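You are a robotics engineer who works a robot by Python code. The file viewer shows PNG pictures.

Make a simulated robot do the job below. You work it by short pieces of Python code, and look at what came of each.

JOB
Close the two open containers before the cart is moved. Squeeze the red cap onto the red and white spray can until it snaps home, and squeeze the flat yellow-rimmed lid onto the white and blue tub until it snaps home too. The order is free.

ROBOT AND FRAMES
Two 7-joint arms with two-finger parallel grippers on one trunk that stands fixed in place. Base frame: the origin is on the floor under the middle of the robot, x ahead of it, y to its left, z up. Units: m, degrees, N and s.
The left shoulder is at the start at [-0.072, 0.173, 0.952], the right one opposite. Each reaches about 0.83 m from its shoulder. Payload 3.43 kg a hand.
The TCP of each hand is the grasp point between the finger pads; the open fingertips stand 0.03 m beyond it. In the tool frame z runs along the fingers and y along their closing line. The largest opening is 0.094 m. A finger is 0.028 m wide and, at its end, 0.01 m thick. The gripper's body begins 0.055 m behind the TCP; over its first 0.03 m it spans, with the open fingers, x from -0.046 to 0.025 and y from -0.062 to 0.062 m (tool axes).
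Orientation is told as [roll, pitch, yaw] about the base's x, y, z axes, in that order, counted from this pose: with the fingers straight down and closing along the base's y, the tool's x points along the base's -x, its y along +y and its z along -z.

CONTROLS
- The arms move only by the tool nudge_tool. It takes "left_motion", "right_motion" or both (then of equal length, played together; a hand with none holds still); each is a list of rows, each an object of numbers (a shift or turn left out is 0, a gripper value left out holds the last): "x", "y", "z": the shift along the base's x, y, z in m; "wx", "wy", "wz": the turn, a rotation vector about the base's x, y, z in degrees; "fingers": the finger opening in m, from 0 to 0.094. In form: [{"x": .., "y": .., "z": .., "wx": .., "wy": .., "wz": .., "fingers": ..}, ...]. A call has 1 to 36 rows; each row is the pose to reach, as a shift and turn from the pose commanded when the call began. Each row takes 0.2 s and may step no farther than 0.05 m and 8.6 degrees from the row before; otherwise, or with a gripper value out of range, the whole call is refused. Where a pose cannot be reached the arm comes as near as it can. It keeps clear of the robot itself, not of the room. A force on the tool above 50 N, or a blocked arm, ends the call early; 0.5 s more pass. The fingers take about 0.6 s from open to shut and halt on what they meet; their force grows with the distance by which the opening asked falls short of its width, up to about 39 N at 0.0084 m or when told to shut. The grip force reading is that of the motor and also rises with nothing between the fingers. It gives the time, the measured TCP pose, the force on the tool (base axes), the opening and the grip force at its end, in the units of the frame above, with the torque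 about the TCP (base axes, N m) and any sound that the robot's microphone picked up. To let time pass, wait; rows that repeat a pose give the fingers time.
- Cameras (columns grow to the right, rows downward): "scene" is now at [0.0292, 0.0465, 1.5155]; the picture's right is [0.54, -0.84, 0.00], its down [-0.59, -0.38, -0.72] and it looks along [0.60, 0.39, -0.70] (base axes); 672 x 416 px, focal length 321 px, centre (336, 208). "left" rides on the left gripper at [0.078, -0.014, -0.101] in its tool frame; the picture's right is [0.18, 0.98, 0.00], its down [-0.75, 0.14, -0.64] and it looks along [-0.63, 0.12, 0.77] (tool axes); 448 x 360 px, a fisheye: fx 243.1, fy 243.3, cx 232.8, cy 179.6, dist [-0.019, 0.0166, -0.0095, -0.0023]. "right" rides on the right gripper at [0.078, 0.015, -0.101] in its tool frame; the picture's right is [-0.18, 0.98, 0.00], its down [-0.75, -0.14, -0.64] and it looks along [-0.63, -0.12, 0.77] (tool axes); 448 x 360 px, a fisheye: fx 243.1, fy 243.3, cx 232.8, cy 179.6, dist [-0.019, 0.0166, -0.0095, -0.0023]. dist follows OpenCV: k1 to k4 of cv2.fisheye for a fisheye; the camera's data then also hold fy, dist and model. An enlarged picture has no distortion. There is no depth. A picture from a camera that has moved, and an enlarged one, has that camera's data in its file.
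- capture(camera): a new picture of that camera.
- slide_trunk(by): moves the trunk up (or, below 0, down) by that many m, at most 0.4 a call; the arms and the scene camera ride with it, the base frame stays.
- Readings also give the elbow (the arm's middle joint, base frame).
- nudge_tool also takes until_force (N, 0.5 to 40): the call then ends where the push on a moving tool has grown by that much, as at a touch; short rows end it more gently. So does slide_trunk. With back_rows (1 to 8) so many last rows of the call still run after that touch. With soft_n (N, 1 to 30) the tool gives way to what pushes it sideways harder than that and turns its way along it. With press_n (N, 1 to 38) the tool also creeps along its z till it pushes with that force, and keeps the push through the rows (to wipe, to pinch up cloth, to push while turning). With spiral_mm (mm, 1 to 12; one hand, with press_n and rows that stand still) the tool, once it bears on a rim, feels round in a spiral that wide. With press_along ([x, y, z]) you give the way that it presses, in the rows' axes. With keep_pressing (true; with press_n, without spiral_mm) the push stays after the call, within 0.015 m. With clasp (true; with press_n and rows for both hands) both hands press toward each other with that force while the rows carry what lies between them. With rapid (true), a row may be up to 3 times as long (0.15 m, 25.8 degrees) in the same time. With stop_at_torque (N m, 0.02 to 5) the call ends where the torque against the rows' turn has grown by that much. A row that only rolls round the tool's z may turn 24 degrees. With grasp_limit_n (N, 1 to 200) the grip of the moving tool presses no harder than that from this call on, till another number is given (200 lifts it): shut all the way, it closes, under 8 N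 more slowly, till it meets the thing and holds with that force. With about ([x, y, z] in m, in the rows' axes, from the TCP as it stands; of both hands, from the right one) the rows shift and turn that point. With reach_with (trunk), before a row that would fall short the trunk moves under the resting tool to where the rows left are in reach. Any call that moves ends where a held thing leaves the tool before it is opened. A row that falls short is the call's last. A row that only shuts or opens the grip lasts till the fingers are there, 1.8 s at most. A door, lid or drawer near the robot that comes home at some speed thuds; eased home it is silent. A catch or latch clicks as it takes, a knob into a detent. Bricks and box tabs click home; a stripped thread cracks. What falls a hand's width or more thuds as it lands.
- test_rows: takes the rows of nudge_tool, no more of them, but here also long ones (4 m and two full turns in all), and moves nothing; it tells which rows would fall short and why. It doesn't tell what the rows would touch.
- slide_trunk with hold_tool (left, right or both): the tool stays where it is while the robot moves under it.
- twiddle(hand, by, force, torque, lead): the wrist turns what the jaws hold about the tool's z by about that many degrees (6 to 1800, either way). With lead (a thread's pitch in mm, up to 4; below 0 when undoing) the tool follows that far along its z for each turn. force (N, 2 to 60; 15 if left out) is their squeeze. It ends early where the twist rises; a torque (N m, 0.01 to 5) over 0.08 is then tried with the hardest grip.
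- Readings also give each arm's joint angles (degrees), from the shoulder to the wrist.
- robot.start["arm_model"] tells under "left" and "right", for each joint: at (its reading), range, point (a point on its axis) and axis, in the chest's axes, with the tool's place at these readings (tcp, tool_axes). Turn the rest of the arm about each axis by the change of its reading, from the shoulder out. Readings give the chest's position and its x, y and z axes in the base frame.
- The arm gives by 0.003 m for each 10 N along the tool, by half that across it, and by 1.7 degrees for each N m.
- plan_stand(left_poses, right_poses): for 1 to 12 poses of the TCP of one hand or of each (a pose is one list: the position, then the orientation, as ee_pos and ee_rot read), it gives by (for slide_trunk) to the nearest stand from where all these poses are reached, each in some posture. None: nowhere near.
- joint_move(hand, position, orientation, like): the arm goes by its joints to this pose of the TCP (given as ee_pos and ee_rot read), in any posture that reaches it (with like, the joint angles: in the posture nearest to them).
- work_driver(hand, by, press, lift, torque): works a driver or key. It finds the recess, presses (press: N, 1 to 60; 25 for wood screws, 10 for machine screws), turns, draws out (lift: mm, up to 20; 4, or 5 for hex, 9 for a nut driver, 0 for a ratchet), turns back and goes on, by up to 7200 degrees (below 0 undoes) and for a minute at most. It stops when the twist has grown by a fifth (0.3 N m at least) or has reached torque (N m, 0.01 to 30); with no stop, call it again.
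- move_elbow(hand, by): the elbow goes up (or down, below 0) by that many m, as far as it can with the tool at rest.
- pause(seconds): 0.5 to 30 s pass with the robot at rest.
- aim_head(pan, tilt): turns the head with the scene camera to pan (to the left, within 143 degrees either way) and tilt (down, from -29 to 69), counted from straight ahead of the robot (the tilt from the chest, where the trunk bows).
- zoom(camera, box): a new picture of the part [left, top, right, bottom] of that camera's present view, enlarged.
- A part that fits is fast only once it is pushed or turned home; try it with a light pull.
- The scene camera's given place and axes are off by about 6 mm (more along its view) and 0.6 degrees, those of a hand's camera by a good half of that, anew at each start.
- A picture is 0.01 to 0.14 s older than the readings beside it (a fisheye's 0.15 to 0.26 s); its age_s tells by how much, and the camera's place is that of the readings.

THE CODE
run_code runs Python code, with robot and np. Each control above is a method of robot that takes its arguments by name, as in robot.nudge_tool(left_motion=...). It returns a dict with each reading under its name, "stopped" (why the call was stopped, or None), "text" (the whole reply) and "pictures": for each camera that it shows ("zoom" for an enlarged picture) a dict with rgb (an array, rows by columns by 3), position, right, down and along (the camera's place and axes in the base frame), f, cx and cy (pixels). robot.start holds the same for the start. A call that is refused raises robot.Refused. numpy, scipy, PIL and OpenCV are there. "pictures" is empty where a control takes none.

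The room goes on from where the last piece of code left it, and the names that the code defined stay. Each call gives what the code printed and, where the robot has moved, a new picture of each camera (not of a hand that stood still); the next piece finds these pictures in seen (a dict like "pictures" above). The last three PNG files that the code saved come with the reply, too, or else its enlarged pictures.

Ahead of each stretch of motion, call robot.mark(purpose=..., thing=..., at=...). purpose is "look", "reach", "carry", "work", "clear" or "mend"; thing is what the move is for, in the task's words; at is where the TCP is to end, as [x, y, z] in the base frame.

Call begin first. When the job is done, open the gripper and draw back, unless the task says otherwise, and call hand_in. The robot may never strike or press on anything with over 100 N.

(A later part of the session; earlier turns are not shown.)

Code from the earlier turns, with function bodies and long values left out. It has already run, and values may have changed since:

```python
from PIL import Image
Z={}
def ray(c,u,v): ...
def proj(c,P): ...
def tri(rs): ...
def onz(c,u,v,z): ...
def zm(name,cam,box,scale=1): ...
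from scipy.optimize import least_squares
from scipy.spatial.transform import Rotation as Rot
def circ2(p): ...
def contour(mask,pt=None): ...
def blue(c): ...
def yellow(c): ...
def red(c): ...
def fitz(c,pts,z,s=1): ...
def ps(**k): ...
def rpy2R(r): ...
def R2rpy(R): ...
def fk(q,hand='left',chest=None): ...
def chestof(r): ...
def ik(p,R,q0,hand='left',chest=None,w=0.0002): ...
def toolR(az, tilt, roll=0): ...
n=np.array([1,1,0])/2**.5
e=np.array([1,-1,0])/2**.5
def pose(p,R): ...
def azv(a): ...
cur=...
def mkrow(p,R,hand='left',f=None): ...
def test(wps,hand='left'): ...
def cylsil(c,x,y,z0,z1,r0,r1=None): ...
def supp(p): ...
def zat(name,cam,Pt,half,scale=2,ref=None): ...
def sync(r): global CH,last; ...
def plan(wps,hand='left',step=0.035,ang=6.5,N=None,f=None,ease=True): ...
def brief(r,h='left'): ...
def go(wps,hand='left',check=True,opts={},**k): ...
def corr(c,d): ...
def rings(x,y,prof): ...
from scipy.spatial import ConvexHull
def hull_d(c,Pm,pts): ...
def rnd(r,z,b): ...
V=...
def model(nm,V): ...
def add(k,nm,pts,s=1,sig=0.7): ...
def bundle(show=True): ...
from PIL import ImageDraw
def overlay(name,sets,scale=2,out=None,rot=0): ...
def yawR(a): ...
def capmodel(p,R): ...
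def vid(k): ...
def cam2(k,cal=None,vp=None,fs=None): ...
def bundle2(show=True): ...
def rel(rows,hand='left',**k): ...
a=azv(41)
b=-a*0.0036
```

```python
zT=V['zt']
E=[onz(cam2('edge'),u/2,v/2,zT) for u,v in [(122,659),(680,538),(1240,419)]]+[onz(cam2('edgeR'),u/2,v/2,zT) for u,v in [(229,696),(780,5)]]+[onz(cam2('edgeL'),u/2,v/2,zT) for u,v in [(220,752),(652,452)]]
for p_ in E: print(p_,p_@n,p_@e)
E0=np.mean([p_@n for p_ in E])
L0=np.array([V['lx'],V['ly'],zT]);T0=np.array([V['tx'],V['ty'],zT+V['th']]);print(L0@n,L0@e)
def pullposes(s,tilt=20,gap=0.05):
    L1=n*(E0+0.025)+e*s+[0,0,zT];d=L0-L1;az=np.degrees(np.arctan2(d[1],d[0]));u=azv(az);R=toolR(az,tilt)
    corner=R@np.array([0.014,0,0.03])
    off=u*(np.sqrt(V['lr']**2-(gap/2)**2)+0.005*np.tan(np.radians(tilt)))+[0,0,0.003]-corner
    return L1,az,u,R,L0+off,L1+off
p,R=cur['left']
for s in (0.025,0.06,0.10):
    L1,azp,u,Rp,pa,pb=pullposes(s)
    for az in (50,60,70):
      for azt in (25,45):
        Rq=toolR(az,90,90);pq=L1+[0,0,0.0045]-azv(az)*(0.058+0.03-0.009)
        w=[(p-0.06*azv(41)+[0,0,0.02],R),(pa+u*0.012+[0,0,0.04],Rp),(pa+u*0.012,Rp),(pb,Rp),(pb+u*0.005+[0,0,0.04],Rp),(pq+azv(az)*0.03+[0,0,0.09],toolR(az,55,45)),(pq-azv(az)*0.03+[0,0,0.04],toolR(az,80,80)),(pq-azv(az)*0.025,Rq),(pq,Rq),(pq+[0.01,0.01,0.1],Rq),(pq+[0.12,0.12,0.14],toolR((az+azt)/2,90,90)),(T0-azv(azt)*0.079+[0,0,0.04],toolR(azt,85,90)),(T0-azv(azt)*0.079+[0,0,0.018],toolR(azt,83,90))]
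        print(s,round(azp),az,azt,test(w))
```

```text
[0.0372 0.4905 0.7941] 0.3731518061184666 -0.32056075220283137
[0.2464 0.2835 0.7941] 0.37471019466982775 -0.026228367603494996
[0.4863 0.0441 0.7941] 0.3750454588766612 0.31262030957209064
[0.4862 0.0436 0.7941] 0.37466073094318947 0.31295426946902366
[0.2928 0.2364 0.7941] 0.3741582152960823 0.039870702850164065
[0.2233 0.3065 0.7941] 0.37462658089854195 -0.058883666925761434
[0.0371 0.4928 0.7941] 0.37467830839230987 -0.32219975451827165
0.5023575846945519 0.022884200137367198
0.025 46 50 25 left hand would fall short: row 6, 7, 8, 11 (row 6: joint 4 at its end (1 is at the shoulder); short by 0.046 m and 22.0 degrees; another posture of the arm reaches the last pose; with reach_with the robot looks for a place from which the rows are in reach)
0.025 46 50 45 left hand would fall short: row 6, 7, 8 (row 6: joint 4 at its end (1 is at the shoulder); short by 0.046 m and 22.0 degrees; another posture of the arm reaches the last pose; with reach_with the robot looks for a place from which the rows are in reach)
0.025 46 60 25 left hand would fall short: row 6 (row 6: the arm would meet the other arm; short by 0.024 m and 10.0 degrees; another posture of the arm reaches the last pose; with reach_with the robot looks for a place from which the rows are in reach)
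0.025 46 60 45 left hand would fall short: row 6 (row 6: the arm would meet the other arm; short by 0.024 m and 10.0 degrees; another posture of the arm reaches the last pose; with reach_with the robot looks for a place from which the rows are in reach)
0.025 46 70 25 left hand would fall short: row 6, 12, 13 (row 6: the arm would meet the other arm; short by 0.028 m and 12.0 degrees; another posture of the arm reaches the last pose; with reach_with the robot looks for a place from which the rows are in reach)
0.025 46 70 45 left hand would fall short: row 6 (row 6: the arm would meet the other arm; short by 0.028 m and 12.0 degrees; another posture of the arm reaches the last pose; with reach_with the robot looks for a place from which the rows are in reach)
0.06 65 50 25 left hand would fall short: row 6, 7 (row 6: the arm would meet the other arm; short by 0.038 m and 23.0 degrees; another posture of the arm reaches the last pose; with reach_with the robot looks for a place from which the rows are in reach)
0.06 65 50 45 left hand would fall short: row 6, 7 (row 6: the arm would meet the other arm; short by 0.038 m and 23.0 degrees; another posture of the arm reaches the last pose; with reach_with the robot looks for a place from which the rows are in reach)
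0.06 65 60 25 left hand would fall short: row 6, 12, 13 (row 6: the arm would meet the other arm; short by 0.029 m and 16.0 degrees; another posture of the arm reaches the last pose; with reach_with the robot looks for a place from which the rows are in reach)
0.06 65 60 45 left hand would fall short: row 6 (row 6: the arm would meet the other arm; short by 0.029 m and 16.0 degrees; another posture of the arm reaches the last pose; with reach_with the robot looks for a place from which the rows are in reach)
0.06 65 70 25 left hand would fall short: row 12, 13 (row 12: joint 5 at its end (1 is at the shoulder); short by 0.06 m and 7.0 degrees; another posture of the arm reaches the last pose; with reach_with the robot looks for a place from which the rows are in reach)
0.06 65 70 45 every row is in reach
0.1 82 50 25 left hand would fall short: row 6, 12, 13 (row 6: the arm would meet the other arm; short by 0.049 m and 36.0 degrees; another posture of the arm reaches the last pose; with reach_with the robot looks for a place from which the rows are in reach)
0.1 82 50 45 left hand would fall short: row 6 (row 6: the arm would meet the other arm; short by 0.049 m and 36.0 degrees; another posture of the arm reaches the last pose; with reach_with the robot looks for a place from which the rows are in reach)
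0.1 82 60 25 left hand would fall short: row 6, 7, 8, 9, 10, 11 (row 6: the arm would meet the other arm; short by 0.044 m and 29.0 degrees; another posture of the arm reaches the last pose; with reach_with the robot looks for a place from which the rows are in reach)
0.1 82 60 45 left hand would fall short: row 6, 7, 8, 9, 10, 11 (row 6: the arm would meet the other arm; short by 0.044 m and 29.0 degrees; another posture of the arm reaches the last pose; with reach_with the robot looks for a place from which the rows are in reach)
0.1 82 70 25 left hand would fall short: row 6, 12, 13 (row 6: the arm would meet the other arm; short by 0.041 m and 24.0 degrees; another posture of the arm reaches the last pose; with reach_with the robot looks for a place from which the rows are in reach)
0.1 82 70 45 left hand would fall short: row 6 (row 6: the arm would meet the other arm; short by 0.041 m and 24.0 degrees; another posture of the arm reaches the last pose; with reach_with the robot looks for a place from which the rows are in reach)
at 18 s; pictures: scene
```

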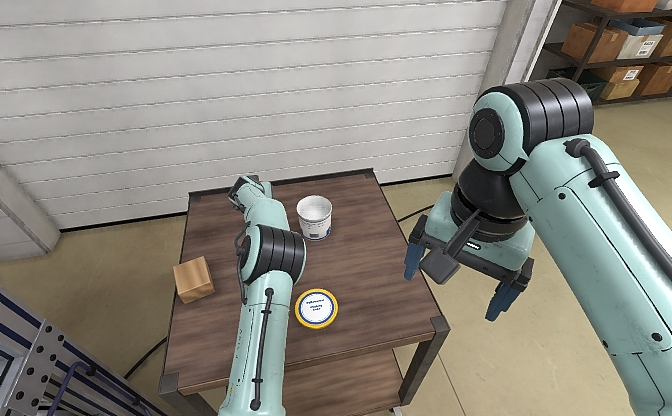

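```python
pR,RR=np.array([0.36,-0.15,1.25]),toolR(55,20)
def test2(w):
    try: return robot.test_rows(left_motion=[mkrow(*x) for x in w],right_motion=[mkrow(pR,RR,'right')]*len(w))['text']
    except robot.Refused as ex: return 'REFUSED '+str(ex)
for s in (0.025,0.06,0.085):
    L1,azp,u,Rp,pa,pb=pullposes(s)
    for az in (55,62,70):
      for azt in (30,45,55):
        Rq=toolR(az,90,90);pq=L1+[0,0,0.0045]-azv(az)*(0.058+0.03-0.009)
        w=[(p-0.06*azv(41)+[0,0,0.02],R),(pa+u*0.012+[0,0,0.04],Rp),(pa+u*0.012,Rp),(pb,Rp),(pb+u*0.005+[0,0,0.04],Rp),(pq+azv(az)*0.03+[0,0,0.09],toolR(az,55,45)),(pq-azv(az)*0.03+[0,0,0.04],toolR(az,80,80)),(pq-azv(az)*0.025,Rq),(pq,Rq),(pq+[0.01,0.01,0.1],Rq),(pq+[0.12,0.12,0.14],toolR((az+azt)/2,90,90)),(T0-azv(azt)*0.079+[0,0,0.04],toolR(azt,85,90)),(T0-azv(azt)*0.079+[0,0,0.018],toolR(azt,83,90))]
        print(s,round(azp),az,azt,test2(w)[:130])
```

```text
0.025 46 55 30 left hand would fall short: row 6, 7 (row 6: joint 4 at its end (1 is at the shoulder); short by 0.035 m and 16.0 degrees; another
0.025 46 55 45 left hand would fall short: row 6, 7 (row 6: joint 4 at its end (1 is at the shoulder); short by 0.035 m and 16.0 degrees; another
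0.025 46 55 55 left hand would fall short: row 6, 7 (row 6: joint 4 at its end (1 is at the shoulder); short by 0.035 m and 16.0 degrees; another
0.025 46 62 30 every row is in reach
0.025 46 62 45 every row is in reach
0.025 46 62 55 every row is in reach
0.025 46 70 30 left hand would fall short: row 12, 13 (row 12: joint 5 at its end (1 is at the shoulder); short by 0.033 m and 3.0 degrees; anoth
0.025 46 70 45 every row is in reach
0.025 46 70 55 every row is in reach
0.06 65 55 30 every row is in reach
0.06 65 55 45 every row is in reach
0.06 65 55 55 every row is in reach
0.06 65 62 30 left hand would fall short: row 12, 13 (row 12: joint 5 at its end (1 is at the shoulder); short by 0.035 m and 3.0 degrees; anoth
0.06 65 62 45 every row is in reach
0.06 65 62 55 every row is in reach
0.06 65 70 30 left hand would fall short: row 12, 13 (row 12: joint 5 at its end (1 is at the shoulder); short by 0.031 m and 3.0 degrees; anoth
0.06 65 70 45 every row is in reach
0.06 65 70 55 every row is in reach
0.085 76 55 30 left hand would fall short: row 12, 13 (row 12: joint 5 at its end (1 is at the shoulder); short by 0.041 m and 2.0 degrees; anoth
0.085 76 55 45 every row is in reach
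0.085 76 55 55 every row is in reach
0.085 76 62 30 left hand would fall short: row 12, 13 (row 12: joint 5 at its end (1 is at the shoulder); short by 0.035 m and 3.0 degrees; anoth
0.085 76 62 45 every row is in reach
0.085 76 62 55 every row is in reach
0.085 76 70 30 left hand would fall short: row 12, 13 (row 12: joint 5 at its end (1 is at the shoulder); short by 0.032 m and 3.0 degrees; anoth
0.085 76 70 45 every row is in reach
0.085 76 70 55 every row is in reach
at 18 s; pictures: scene
```

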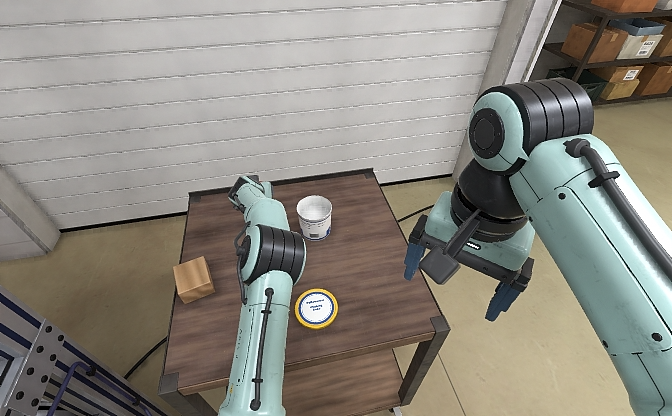

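```python
L1,azp,u,Rp,pa,pb=pullposes(0.06)
p,R=cur['left']
robot.mark(purpose='clear',thing='red cap',at=(p-0.08*azv(41)+[0,0,0.01]).tolist())
r=rel([dict(z=-0.0035),dict(z=-0.0035),dict(z=-0.0035,fingers=0.094)])
p,R=cur['left']
robot.mark(purpose='reach',thing='yellow-rimmed lid',at=(pa+u*0.012).tolist())
rows=plan([(p-0.075*azv(41)+[0,0,0.012],R),(pa+u*0.014+[0,0,0.025],Rp)],step=0.032)
for i,w in enumerate(rows):
    if i>=6:w['fingers']=0.05
rr=plan([(pR,RR)],'right',N=len(rows))
print(len(rows),len(rr))
t=robot.test_rows(left_motion=rows,right_motion=rr)['text'];print(t)
if 'every row' in t:
    r=robot.nudge_tool(left_motion=rows,right_motion=rr);sync(r);brief(r);brief(r,'right')
```

```text
t 19.0 stopped None | ee_pos=[0.5146, 0.6498, 0.9636] ee_rot=[0.3, -50.0, 40.5] ft_force=[-0.4, 0.8, 0.1] torque=[-0.01, -0.02, 0.01] finger_gap=0.0937 grasp_force=0.0 joint angles=[10.7, 49.7, -57.6, 64.5, 75.4, 22.0, -52.0] elbow=[0.235, 0.3143, 1.1895]
    ["left joints allow a turn about the tool's z of: [220.0, -220.0]"]
11 11
every row is in reach
t 21.9 stopped None | ee_pos=[0.4006, 0.4042, 0.854] ee_rot=[0.0, -19.9, 65.1] ft_force=[0.0, 0.4, 0.1] torque=[-0.03, -0.03, 0.02] finger_gap=0.0501 grasp_force=0.0 joint angles=[-29.4, 61.2, -79.0, 106.3, 63.7, 32.7, -6.3] elbow=[0.2531, 0.122, 1.2143]
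    ["left joints allow a turn about the tool's z of: [260.0, -180.0]", "right joints allow a turn about the tool's z of: [210.0, -130.0]"]
t 21.9 stopped None | ee_pos=[0.3612, -0.1479, 1.2487] ee_rot=[0.0, -20.3, 55.0] ft_force=[1.0, 0.1, -0.3] torque=[-0.02, 0.02, 0.02] finger_gap=0.094 grasp_force=0.0 joint angles=[-26.2, 1.1, -7.3, 81.4, -7.6, 83.5, -39.6] elbow=[0.0417, -0.2675, 1.3603]
    ["left joints allow a turn about the tool's z of: [260.0, -180.0]", "right joints allow a turn about the tool's z of: [210.0, -130.0]"]
at 22 s; pictures: scene, right, left
```

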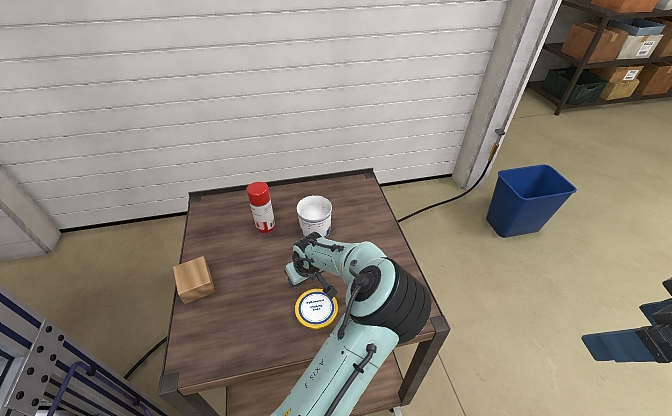

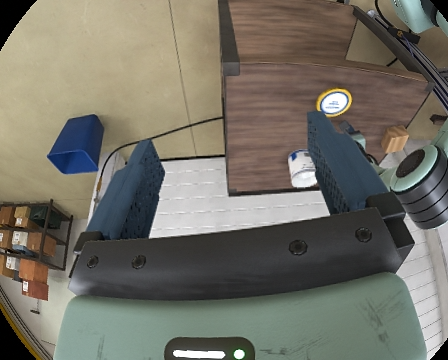

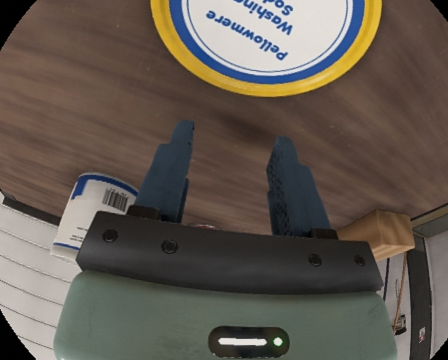

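```python
zm('L8','left',[145,0,385,150],2)['cam']='left'
c=cam2('L8');p,R=cur['left']
def inner(ct,c,m=3):
    H,W=c['rgb'].shape[:2];return ct[(ct[:,0]>m)&(ct[:,0]<W-m)&(ct[:,1]>m)&(ct[:,1]<H-m)]
ct=inner(contour(yellow(c)|blue(c)&False),c)
ctb=inner(contour(blue(c)&(c['rgb'][...,2]>120)),c)
print(len(ct),len(ctb))
s1=least_squares(lambda v:hull_d(c,rings(v[0],v[1],[(V['lr'],v[2])]+rnd(V['lr'],v[2]+V['lh'],0.0012)),ct),L0,x_scale=0.01,loss='cauchy');print(s1.x,np.median(abs(s1.fun)))
s2=least_squares(lambda v:hull_d(c,rings(v[0],v[1],[(V['br'],v[2]+V['bh'])]),ctb),L0,x_scale=0.01,loss='cauchy');print(s2.x,np.median(abs(s2.fun)))
print('cam in tool',R.T@(Z['L8']['position']-p))
tips=np.array([[0.014,-0.025,0.03],[0.014,0.025,0.03]])@R.T+p;print(tips)
overlay('L8',[(model('lid',V)[-120:],'red'),(tips,'lime')])
```

```text
L8 309.7 148.4 419.3 (448, 448, 3)
759 398
[0.3623 0.3453 0.7816] 8.968715791375217
[0.3666 0.3469 0.7745] 1.6562689181607482
cam in tool [ 0.0801 -0.0134 -0.1002]
[[0.422  0.391  0.821 ]
 [0.3767 0.412  0.821 ]]
at 22 s; pictures: L8.png
```

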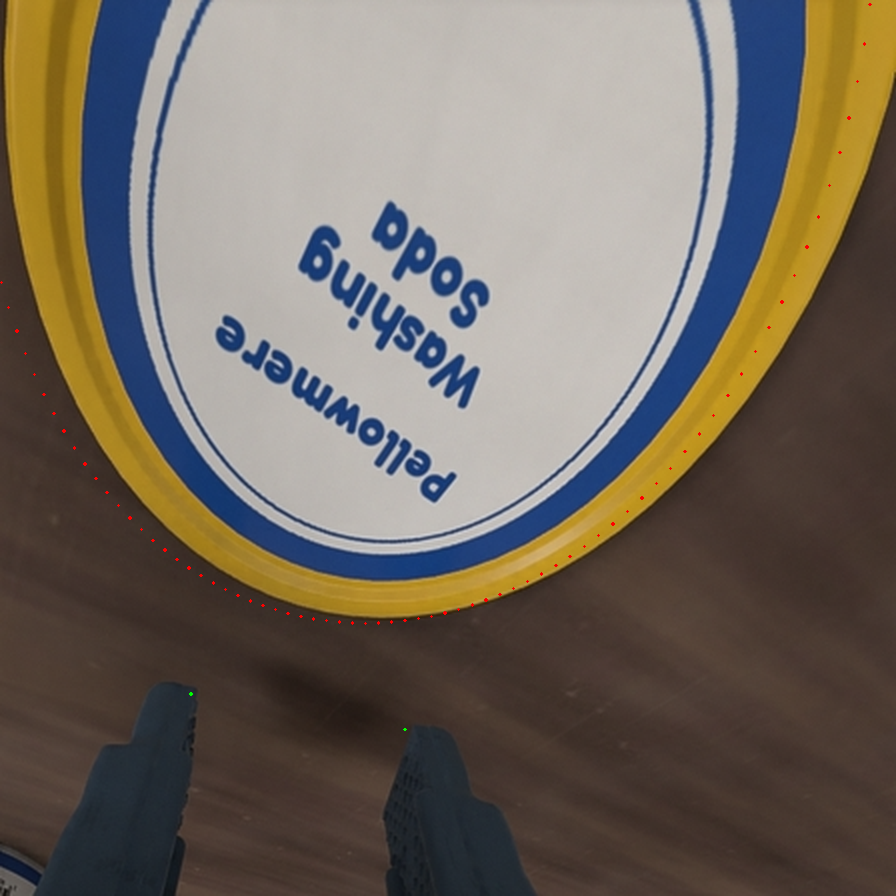

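```python
def outer(mask,c,pt=None):
    ct=contour(mask,pt);eq=ConvexHull(ct).equations
    d=(ct@eq[:,:2].T+eq[:,2]).max(1)
    return inner(ct[d>-1.0],c)
ct=outer(yellow(c),c);ctb=outer(blue(c)&(c['rgb'][...,2]>100),c)
s1=least_squares(lambda v:hull_d(c,rings(v[0],v[1],[(V['lr'],v[2])]+rnd(V['lr'],v[2]+V['lh'],0.0012)),ct),L0,x_scale=0.01,loss='cauchy');print(s1.x,np.median(abs(s1.fun)))
s2=least_squares(lambda v:hull_d(c,rings(v[0],v[1],[(V['br'],v[2]+V['bh'])]),ctb),L0,x_scale=0.01,loss='cauchy');print(s2.x,np.median(abs(s2.fun)))
print(L0)
z=zat('lid3','scene',L0,34);cs=cam2('lid3')
s3=least_squares(lambda v:hull_d(cs,rings(v[0],v[1],[(v[2],zT+V['bh'])]),outer(blue(cs),cs)),[.37,.34,.048],x_scale=0.01,loss='cauchy');print(s3.x)
zat('can3','scene',[V['kx'],V['ky'],0.88],34);
```

```text
[0.367  0.3396 0.7917] 0.23782615702734233
[0.3669 0.3397 0.7911] 0.19277289797878439
[0.3714 0.339  0.7941]
lid3 1966.3 470.6 -409.9 (416, 672, 3)
[0.3713 0.3388 0.0484]
can3 1966.3 800.9 195.8 (416, 672, 3)
at 22 s; pictures: lid3.png, can3.png
```

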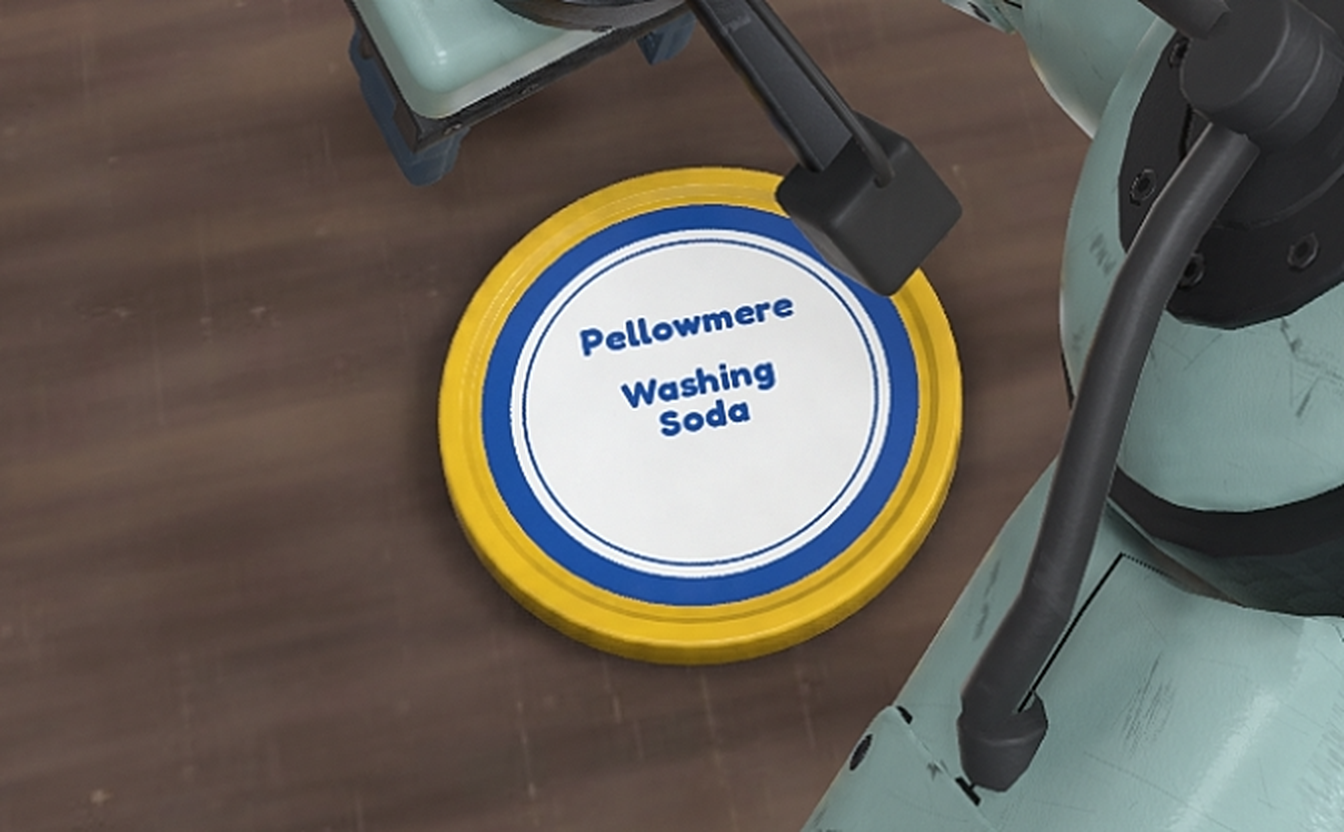

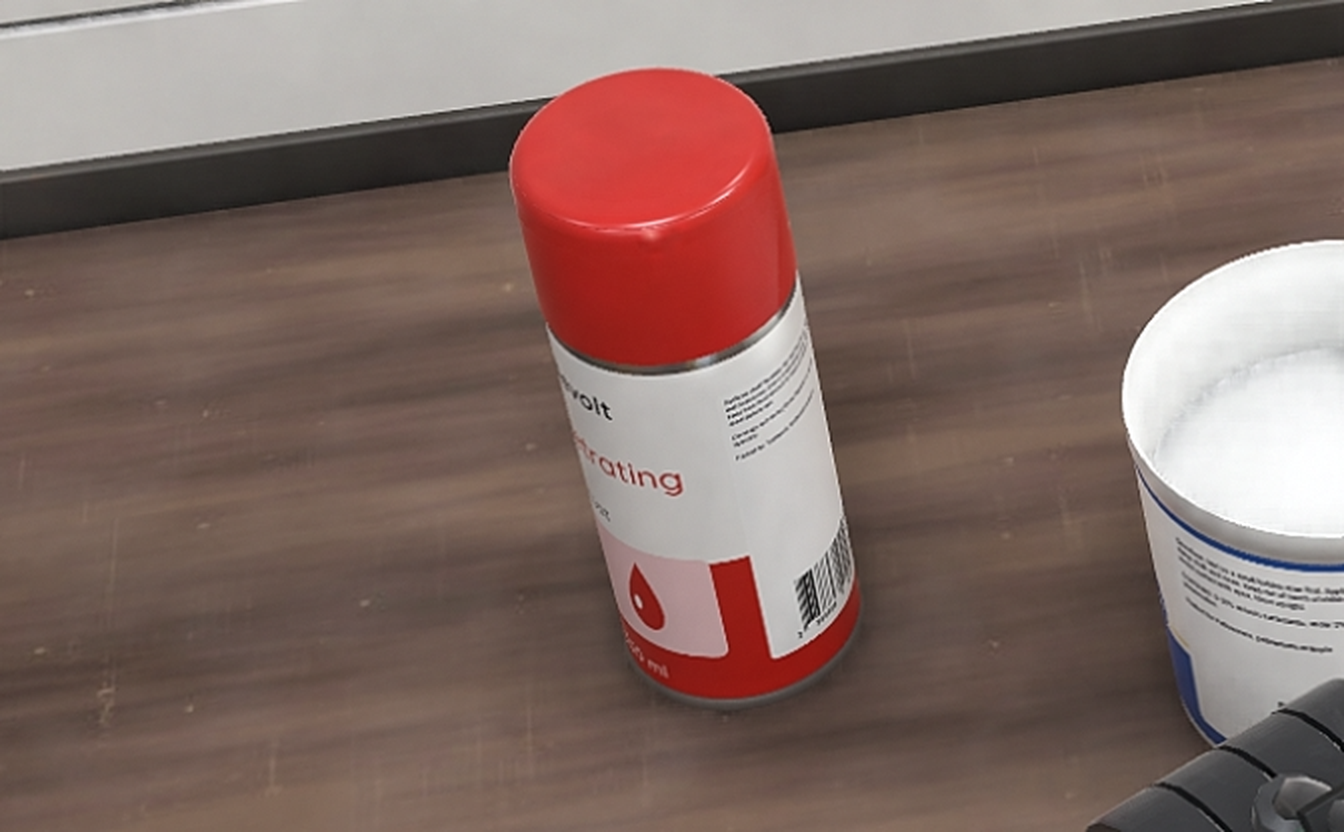

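```python
lat=azv(azp+90)*0.003
def D(v,**k): return dict(x=v[0],y=v[1],z=v[2],**k)
r=rel([D(lat*0.7-u*0.002+[0,0,-0.010]),D(lat-u*0.004+[0,0,-0.021]),D(lat-u*0.007+[0,0,-0.026])])
if abs(r['left_ft_force'][2])<2.5:
    robot.mark(purpose='work',thing='yellow-rimmed lid',at=(cur['left'][0]-u*0.118).tolist())
    r=rel([D(-u*d) for d in (0.005,0.012,0.023,0.037,0.052,0.067,0.082,0.096,0.107,0.114,0.118)])
```

```text
t 22.9 stopped None | ee_pos=[0.3942, 0.3991, 0.8289] ee_rot=[0.1, -19.9, 65.1] ft_force=[0.2, -0.8, 0.4] torque=[0.01, 0.02, -0.01] finger_gap=0.0501 grasp_force=0.0 joint angles=[-27.6, 61.4, -74.7, 107.7, 66.8, 28.3, -9.0] elbow=[0.2591, 0.1264, 1.2089]
    ["left joints allow a turn about the tool's z of: [270.0, -180.0]"]
t 25.4 stopped None | ee_pos=[0.3444, 0.2923, 0.8301] ee_rot=[0.0, -19.9, 65.1] ft_force=[-0.2, -0.6, 1.5] torque=[0.01, -0.01, 0.0] finger_gap=0.0501 grasp_force=0.4 joint angles=[-45.7, 59.3, -71.8, 126.1, 72.9, 18.7, -7.3] elbow=[0.2136, 0.058, 1.2466]
    ["left joints allow a turn about the tool's z of: [300.0, -180.0]"]
at 25 s; pictures: scene, left
```

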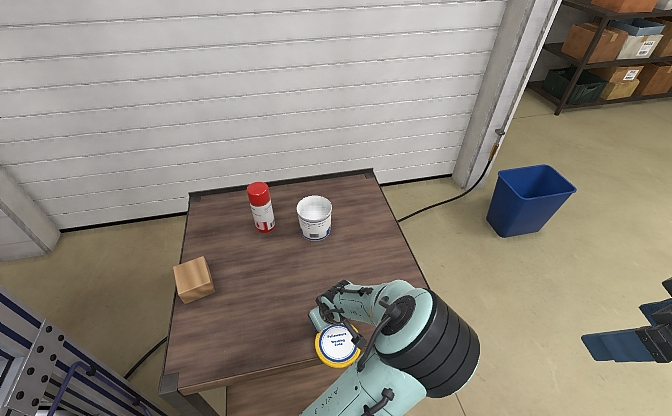

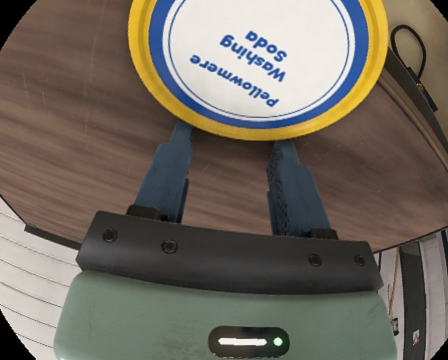

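```python
z=zat('lid4','scene',L1,36);cs=cam2('lid4')
s3=least_squares(lambda v:hull_d(cs,rings(v[0],v[1],[(V['br'],zT+V['bh'])]),outer(blue(cs)&(cs['rgb'][...,2]>140)&(cs['rgb'][...,1]<130),cs)),L1[:2],x_scale=0.01,loss='cauchy');print(s3.x,np.median(abs(s3.fun)),L1)
L2=np.r_[s3.x,zT];print('centre inside edge by',L2@n-E0)
p,R=cur['left']
for az in (55,58,62):
    Rq=toolR(az,90,90);pq=L2+[0,0,0.0045]-azv(az)*(0.058+0.03-0.009)
    w=[(p+u*0.004+[0,0,0.035],R),(pq+azv(az)*0.045+[0,0,0.095],toolR(az+3,52,40)),(pq-azv(az)*0.027+[0,0,0.05],toolR(az,80,78)),(pq-azv(az)*0.022,Rq)]
    rows=plan(w);print(az,len(rows),robot.test_rows(left_motion=rows)['text'])
    # clearance of the finger corners over lid and cart
    mn=[]
    for rw in rows:
        Rr=Rot.from_rotvec([rw['wx'],rw['wy'],rw['wz']],degrees=True).as_matrix()@R;pp=p+[rw['x'],rw['y'],rw['z']]
        C=np.array([[x,y,zz] for x in(-.014,.014) for y,zz in((-.035,.03),(.035,.03),(-.044,.008),(.044,.008))])@Rr.T+pp
        dl=np.hypot(np.maximum(np.linalg.norm(C[:,:2]-L2[:2],axis=1)-.058,0),np.maximum(abs(C[:,2]-zT-.0045)-.0045,0))
        dt=np.hypot(np.maximum(E0-0.004-C@n,0),np.maximum(C[:,2]-zT,0))
        mn.append(round(min(dl.min(),dt.min())*1000))
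    print(mn)
```

```text
lid4 1857.1 347.6 -566.2 (416, 672, 3)
[0.3235 0.2376] 0.3382371042600312 [0.3249 0.24   0.7941]
centre inside edge by 0.022324375055793266
55 21 every row is in reach
[17, 32, 36, 40, 43, 45, 46, 46, 46, 46, 45, 41, 37, 33, 30, 29, 28, 24, 22, 27, 34]
58 21 every row is in reach
[17, 32, 36, 40, 43, 45, 46, 46, 46, 46, 44, 41, 36, 32, 30, 29, 27, 24, 22, 27, 34]
62 20 every row is in reach
[17, 32, 36, 40, 43, 45, 46, 46, 46, 45, 42, 38, 33, 31, 29, 28, 25, 22, 27, 34]
at 25 s; pictures: scene, lid4.png
```

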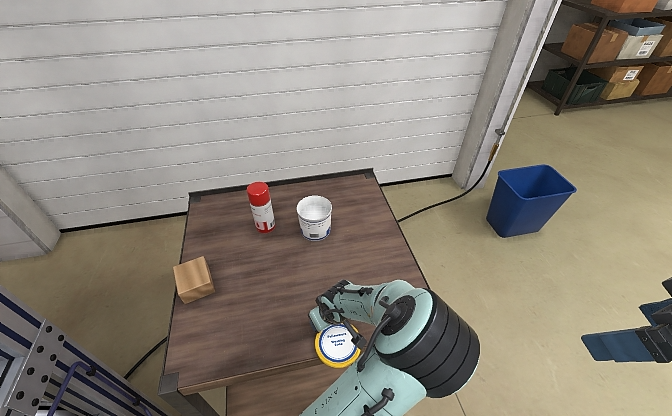

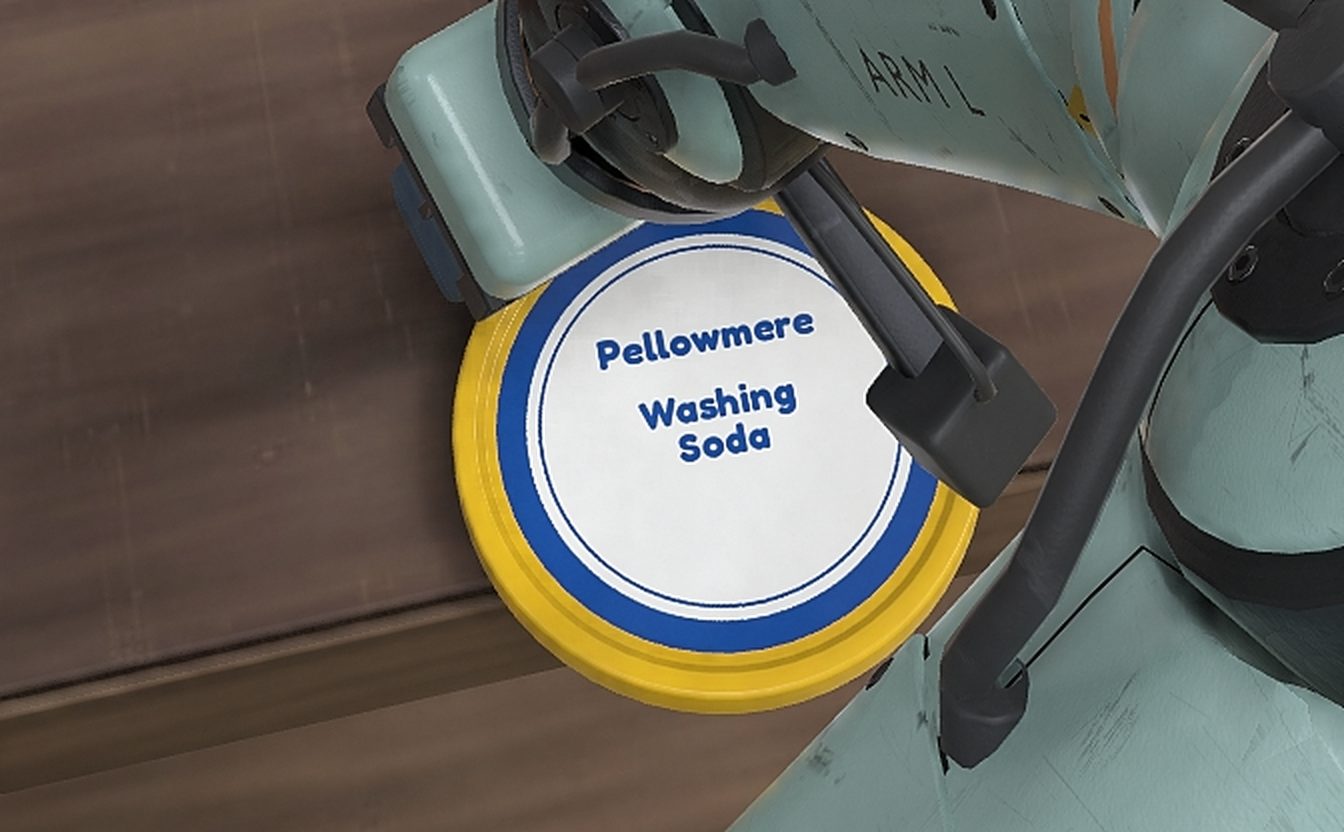

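```python
az=58
Rq=toolR(az,90,90);pq=L2+[0,0,0.0045]-azv(az)*(0.058+0.03-0.009)
robot.mark(purpose='reach',thing='yellow-rimmed lid',at=pq.tolist())
w=[(p+u*0.004+[0,0,0.03],R),(pq+azv(az)*0.045+[0,0,0.085],toolR(az+3,52,40)),(pq-azv(az)*0.022+[0,0,0.042],toolR(az,80,78)),(pq-azv(az)*0.02,Rq)]
rows=plan(w,ang=7.5)
for i,rw in enumerate(rows):
    if i>=4: rw['fingers']=0.03
t=robot.test_rows(left_motion=rows)['text'];print(len(rows),t)
if 'every row' in t:
    r=robot.nudge_tool(left_motion=rows);sync(r);brief(r)
```

```text
18 every row is in reach
t 31.7 stopped None | ee_pos=[0.2706, 0.1522, 0.7972] ee_rot=[90.0, -0.1, -32.2] ft_force=[0.5, -1.1, -0.2] torque=[0.02, 0.0, -0.01] finger_gap=0.03 grasp_force=0.1 joint angles=[-71.7, 99.7, -31.8, 119.5, -59.7, 61.2, 96.4] elbow=[0.0931, -0.1283, 1.0703]
    ["left joints allow a turn about the tool's z of: [280.0, -10.0]"]
at 32 s; pictures: scene, left
```

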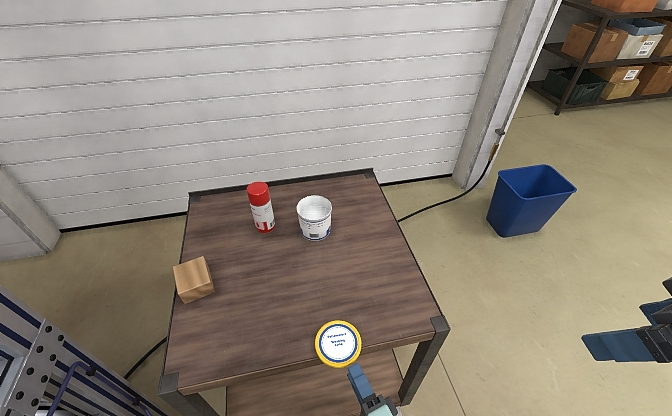

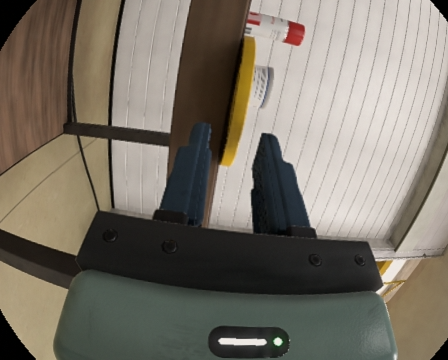

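```python
p,R=cur['left']
def overlay(name,sets,scale=2,out=None,rot=0,gam=1):
    c=cam2(name);im=Image.fromarray((255*(c['rgb']/255.)**gam).astype(np.uint8));im=im.resize((im.width*scale,im.height*scale),Image.LANCZOS);d=ImageDraw.Draw(im)
    for Pm,col in sets:
        for u_,v_ in proj(c,Pm)*scale: d.ellipse([u_-1.3,v_-1.3,u_+1.3,v_+1.3],fill=col)
    if rot: im=im.rotate(rot,expand=True)
    im.save((out or name)+'.png')
def tipl(gap,p,R,sg=(-1,1)): return np.array([[x,s_*gap/2,0.03] for s_ in sg for x in np.linspace(-.014,.014,9)])@R.T+p
zm('lid5','scene',[305,316,395,396],2)['cam']='scene'
zm('L9','left',[160,30,310,180],2)['cam']='left'
LM=rings(L2[0],L2[1],[(V['lr'],zT),(V['lr'],zT+V['lh'])])
overlay('lid5',[(LM[120:],'red'),(tipl(0.03,p,R,(1,)),'lime')])
overlay('L9',[(LM,'red'),(tipl(0.03,p,R),'lime')],gam=0.7)
print('cam in tool',R.T@(Z['L9']['position']-p))
```

```text
lid5 1671.4 263.2 -561.6 (416, 672, 3)
L9 601.2 216.6 446.8 (448, 448, 3)
cam in tool [ 0.0766 -0.0159 -0.1023]
at 32 s; pictures: lid5.png, L9.png
```

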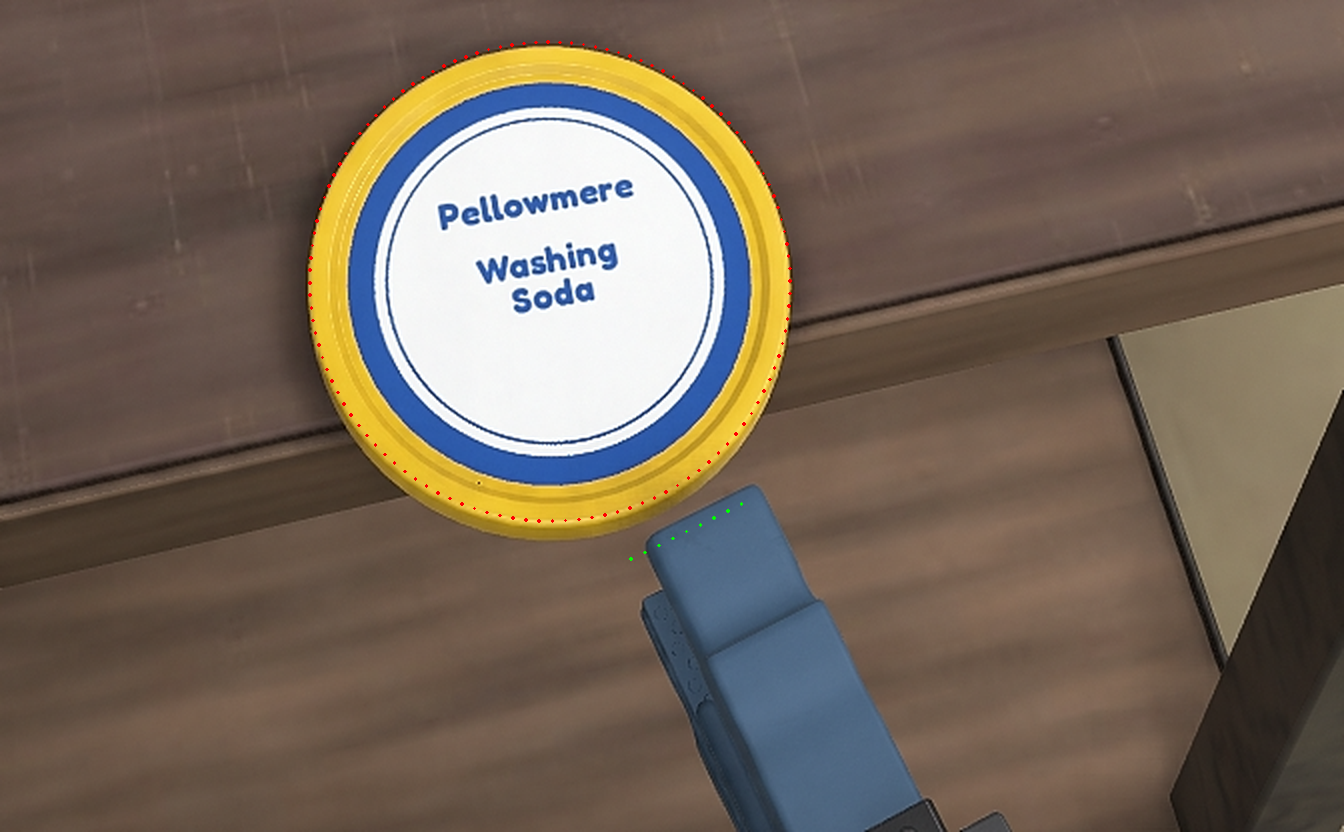

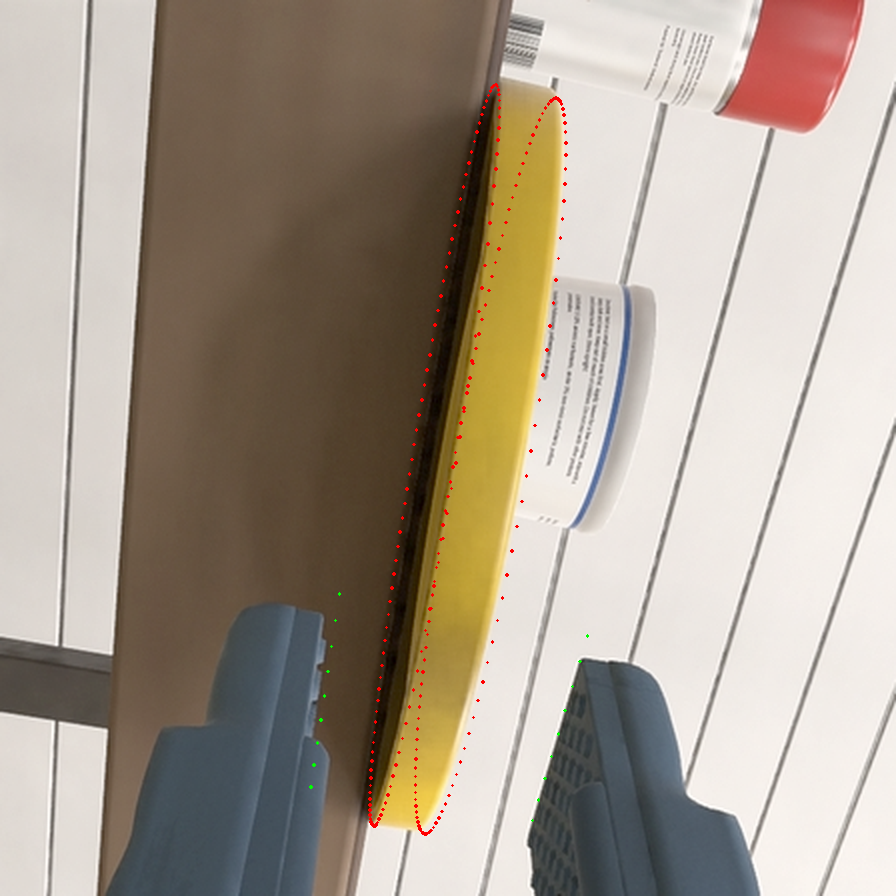

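```python
f_=azv(az);l_=azv(az+90)
d=f_*0.0195+l_*0.004
r=rel([D(f_*0.007+l_*0.003),D(f_*0.015+l_*0.004),D(d),D(d),D(d,fingers=0.0)],grasp_limit_n=22)
zm('lid6','scene',[305,316,395,396],2)['cam']='scene'
zm('L10','left',[160,30,320,190],2)['cam']='left'
```

```text
t 34.2 stopped None | ee_pos=[0.2785, 0.1718, 0.7982] ee_rot=[90.1, -0.1, -32.2] ft_force=[0.4, 0.3, 3.2] torque=[0.01, -0.19, -0.02] finger_gap=0.0088 grasp_force=24.0 joint angles=[-70.4, 100.9, -34.2, 120.8, -62.1, 58.4, 98.3] elbow=[0.0982, -0.1245, 1.0604]
    ["left joints allow a turn about the tool's z of: [280.0, -10.0]"]
lid6 1671.4 263.2 -561.6 (416, 672, 3)
L10 560.5 201.6 422.2 (448, 448, 3)
at 34 s; pictures: scene, left, lid6.png, L10.png
```

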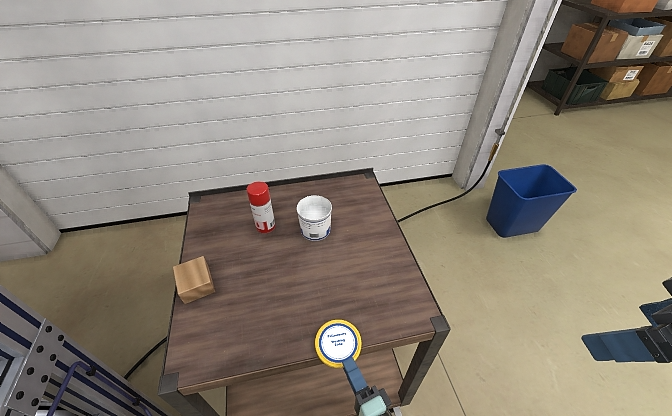

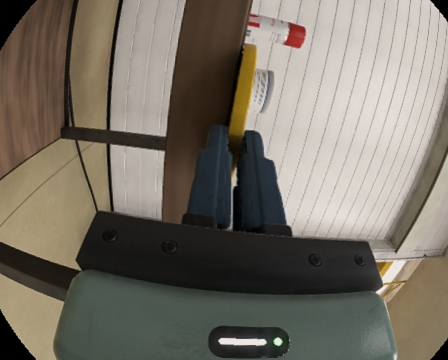

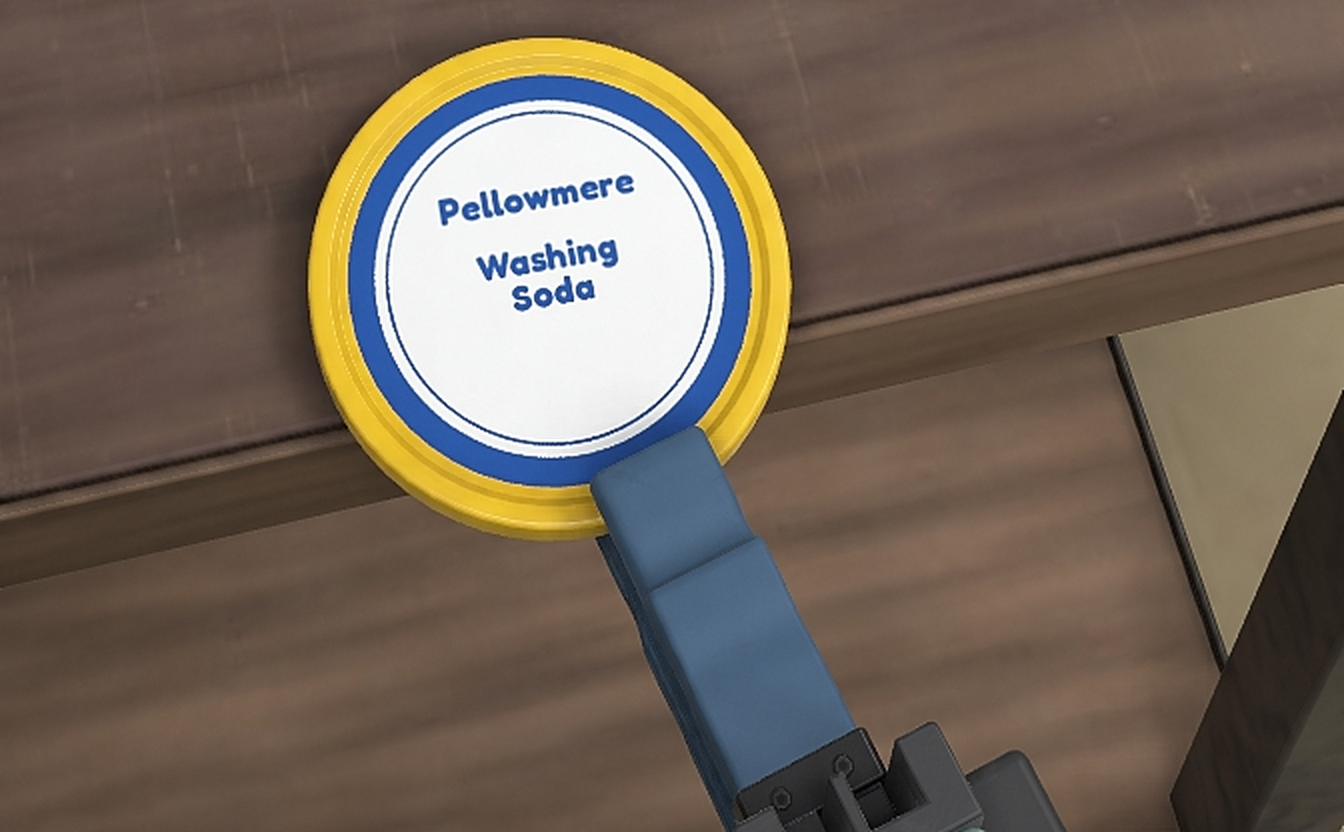

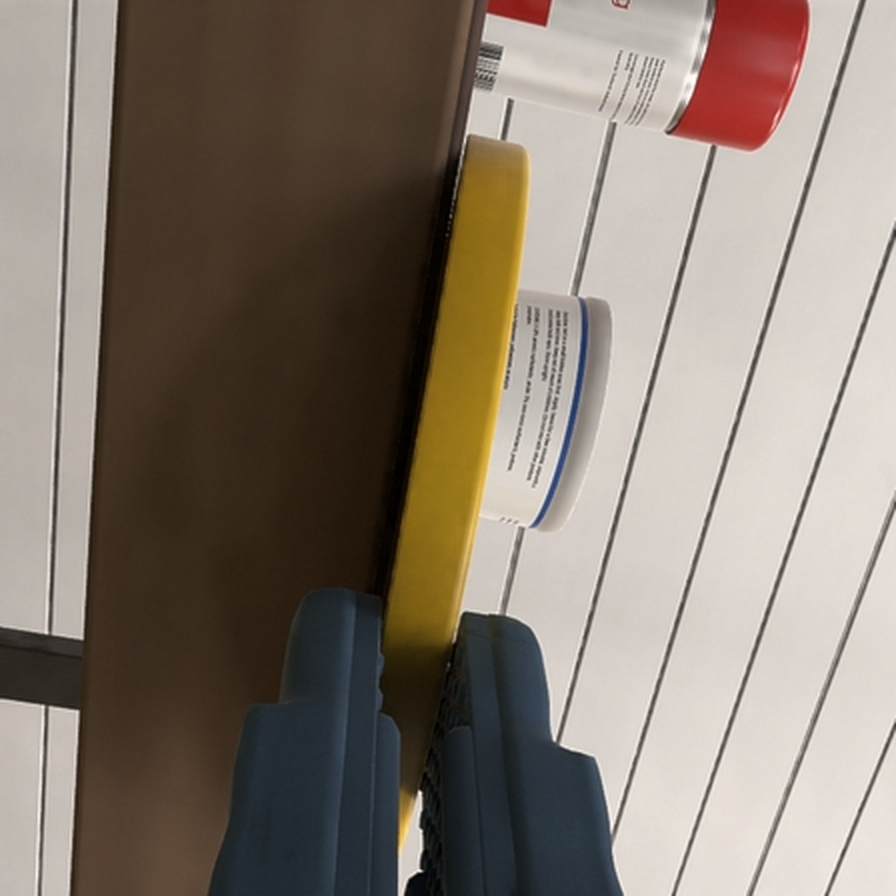

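```python
zat('tub3','scene',T0-[0,0,0.04],34)
p,R=cur['left'];azt=48
Rt=toolR(azt,85,90);pt=T0-azv(azt)*0.079+[0,0,0.040]
robot.mark(purpose='carry',thing='yellow-rimmed lid',at=(pt-[0,0,0.023]).tolist())
w=[(p+[0.004,0.004,0.03],R),(p+[0.11,0.11,0.125],toolR(55,90,90)),(pt-azv(45)*0.08+[0,0,0.003],toolR(51,88,90)),(pt,Rt)]
print(test(w+[(pt-[0,0,0.025],toolR(azt,83,90)),(pt-azv(azt)*0.02-[0,0,0.02],toolR(azt,83,90)),(pt+[0,0,0.02],toolR(azt,70,90)),(T0-toolR(azt,50,90)[:,2]*0.03,toolR(azt,50,90))]))
r=go(w,step=0.027)
```

```text
tub3 1966.3 482.8 152.9 (416, 672, 3)
every row is in reach
t 38.5 stopped None | ee_pos=[0.5521, 0.4485, 0.9404] ee_rot=[84.9, 0.3, -42.0] ft_force=[0.2, 0.7, -0.6] torque=[-0.01, 0.01, 0.02] finger_gap=0.0088 grasp_force=24.1 joint angles=[-27.1, 79.2, -76.1, 96.3, -136.5, 33.8, 115.9] elbow=[0.285, 0.0837, 1.1202]
    ["left joints allow a turn about the tool's z of: [340.0, -130.0]"]
at 38 s; pictures: scene, left, tub3.png
```

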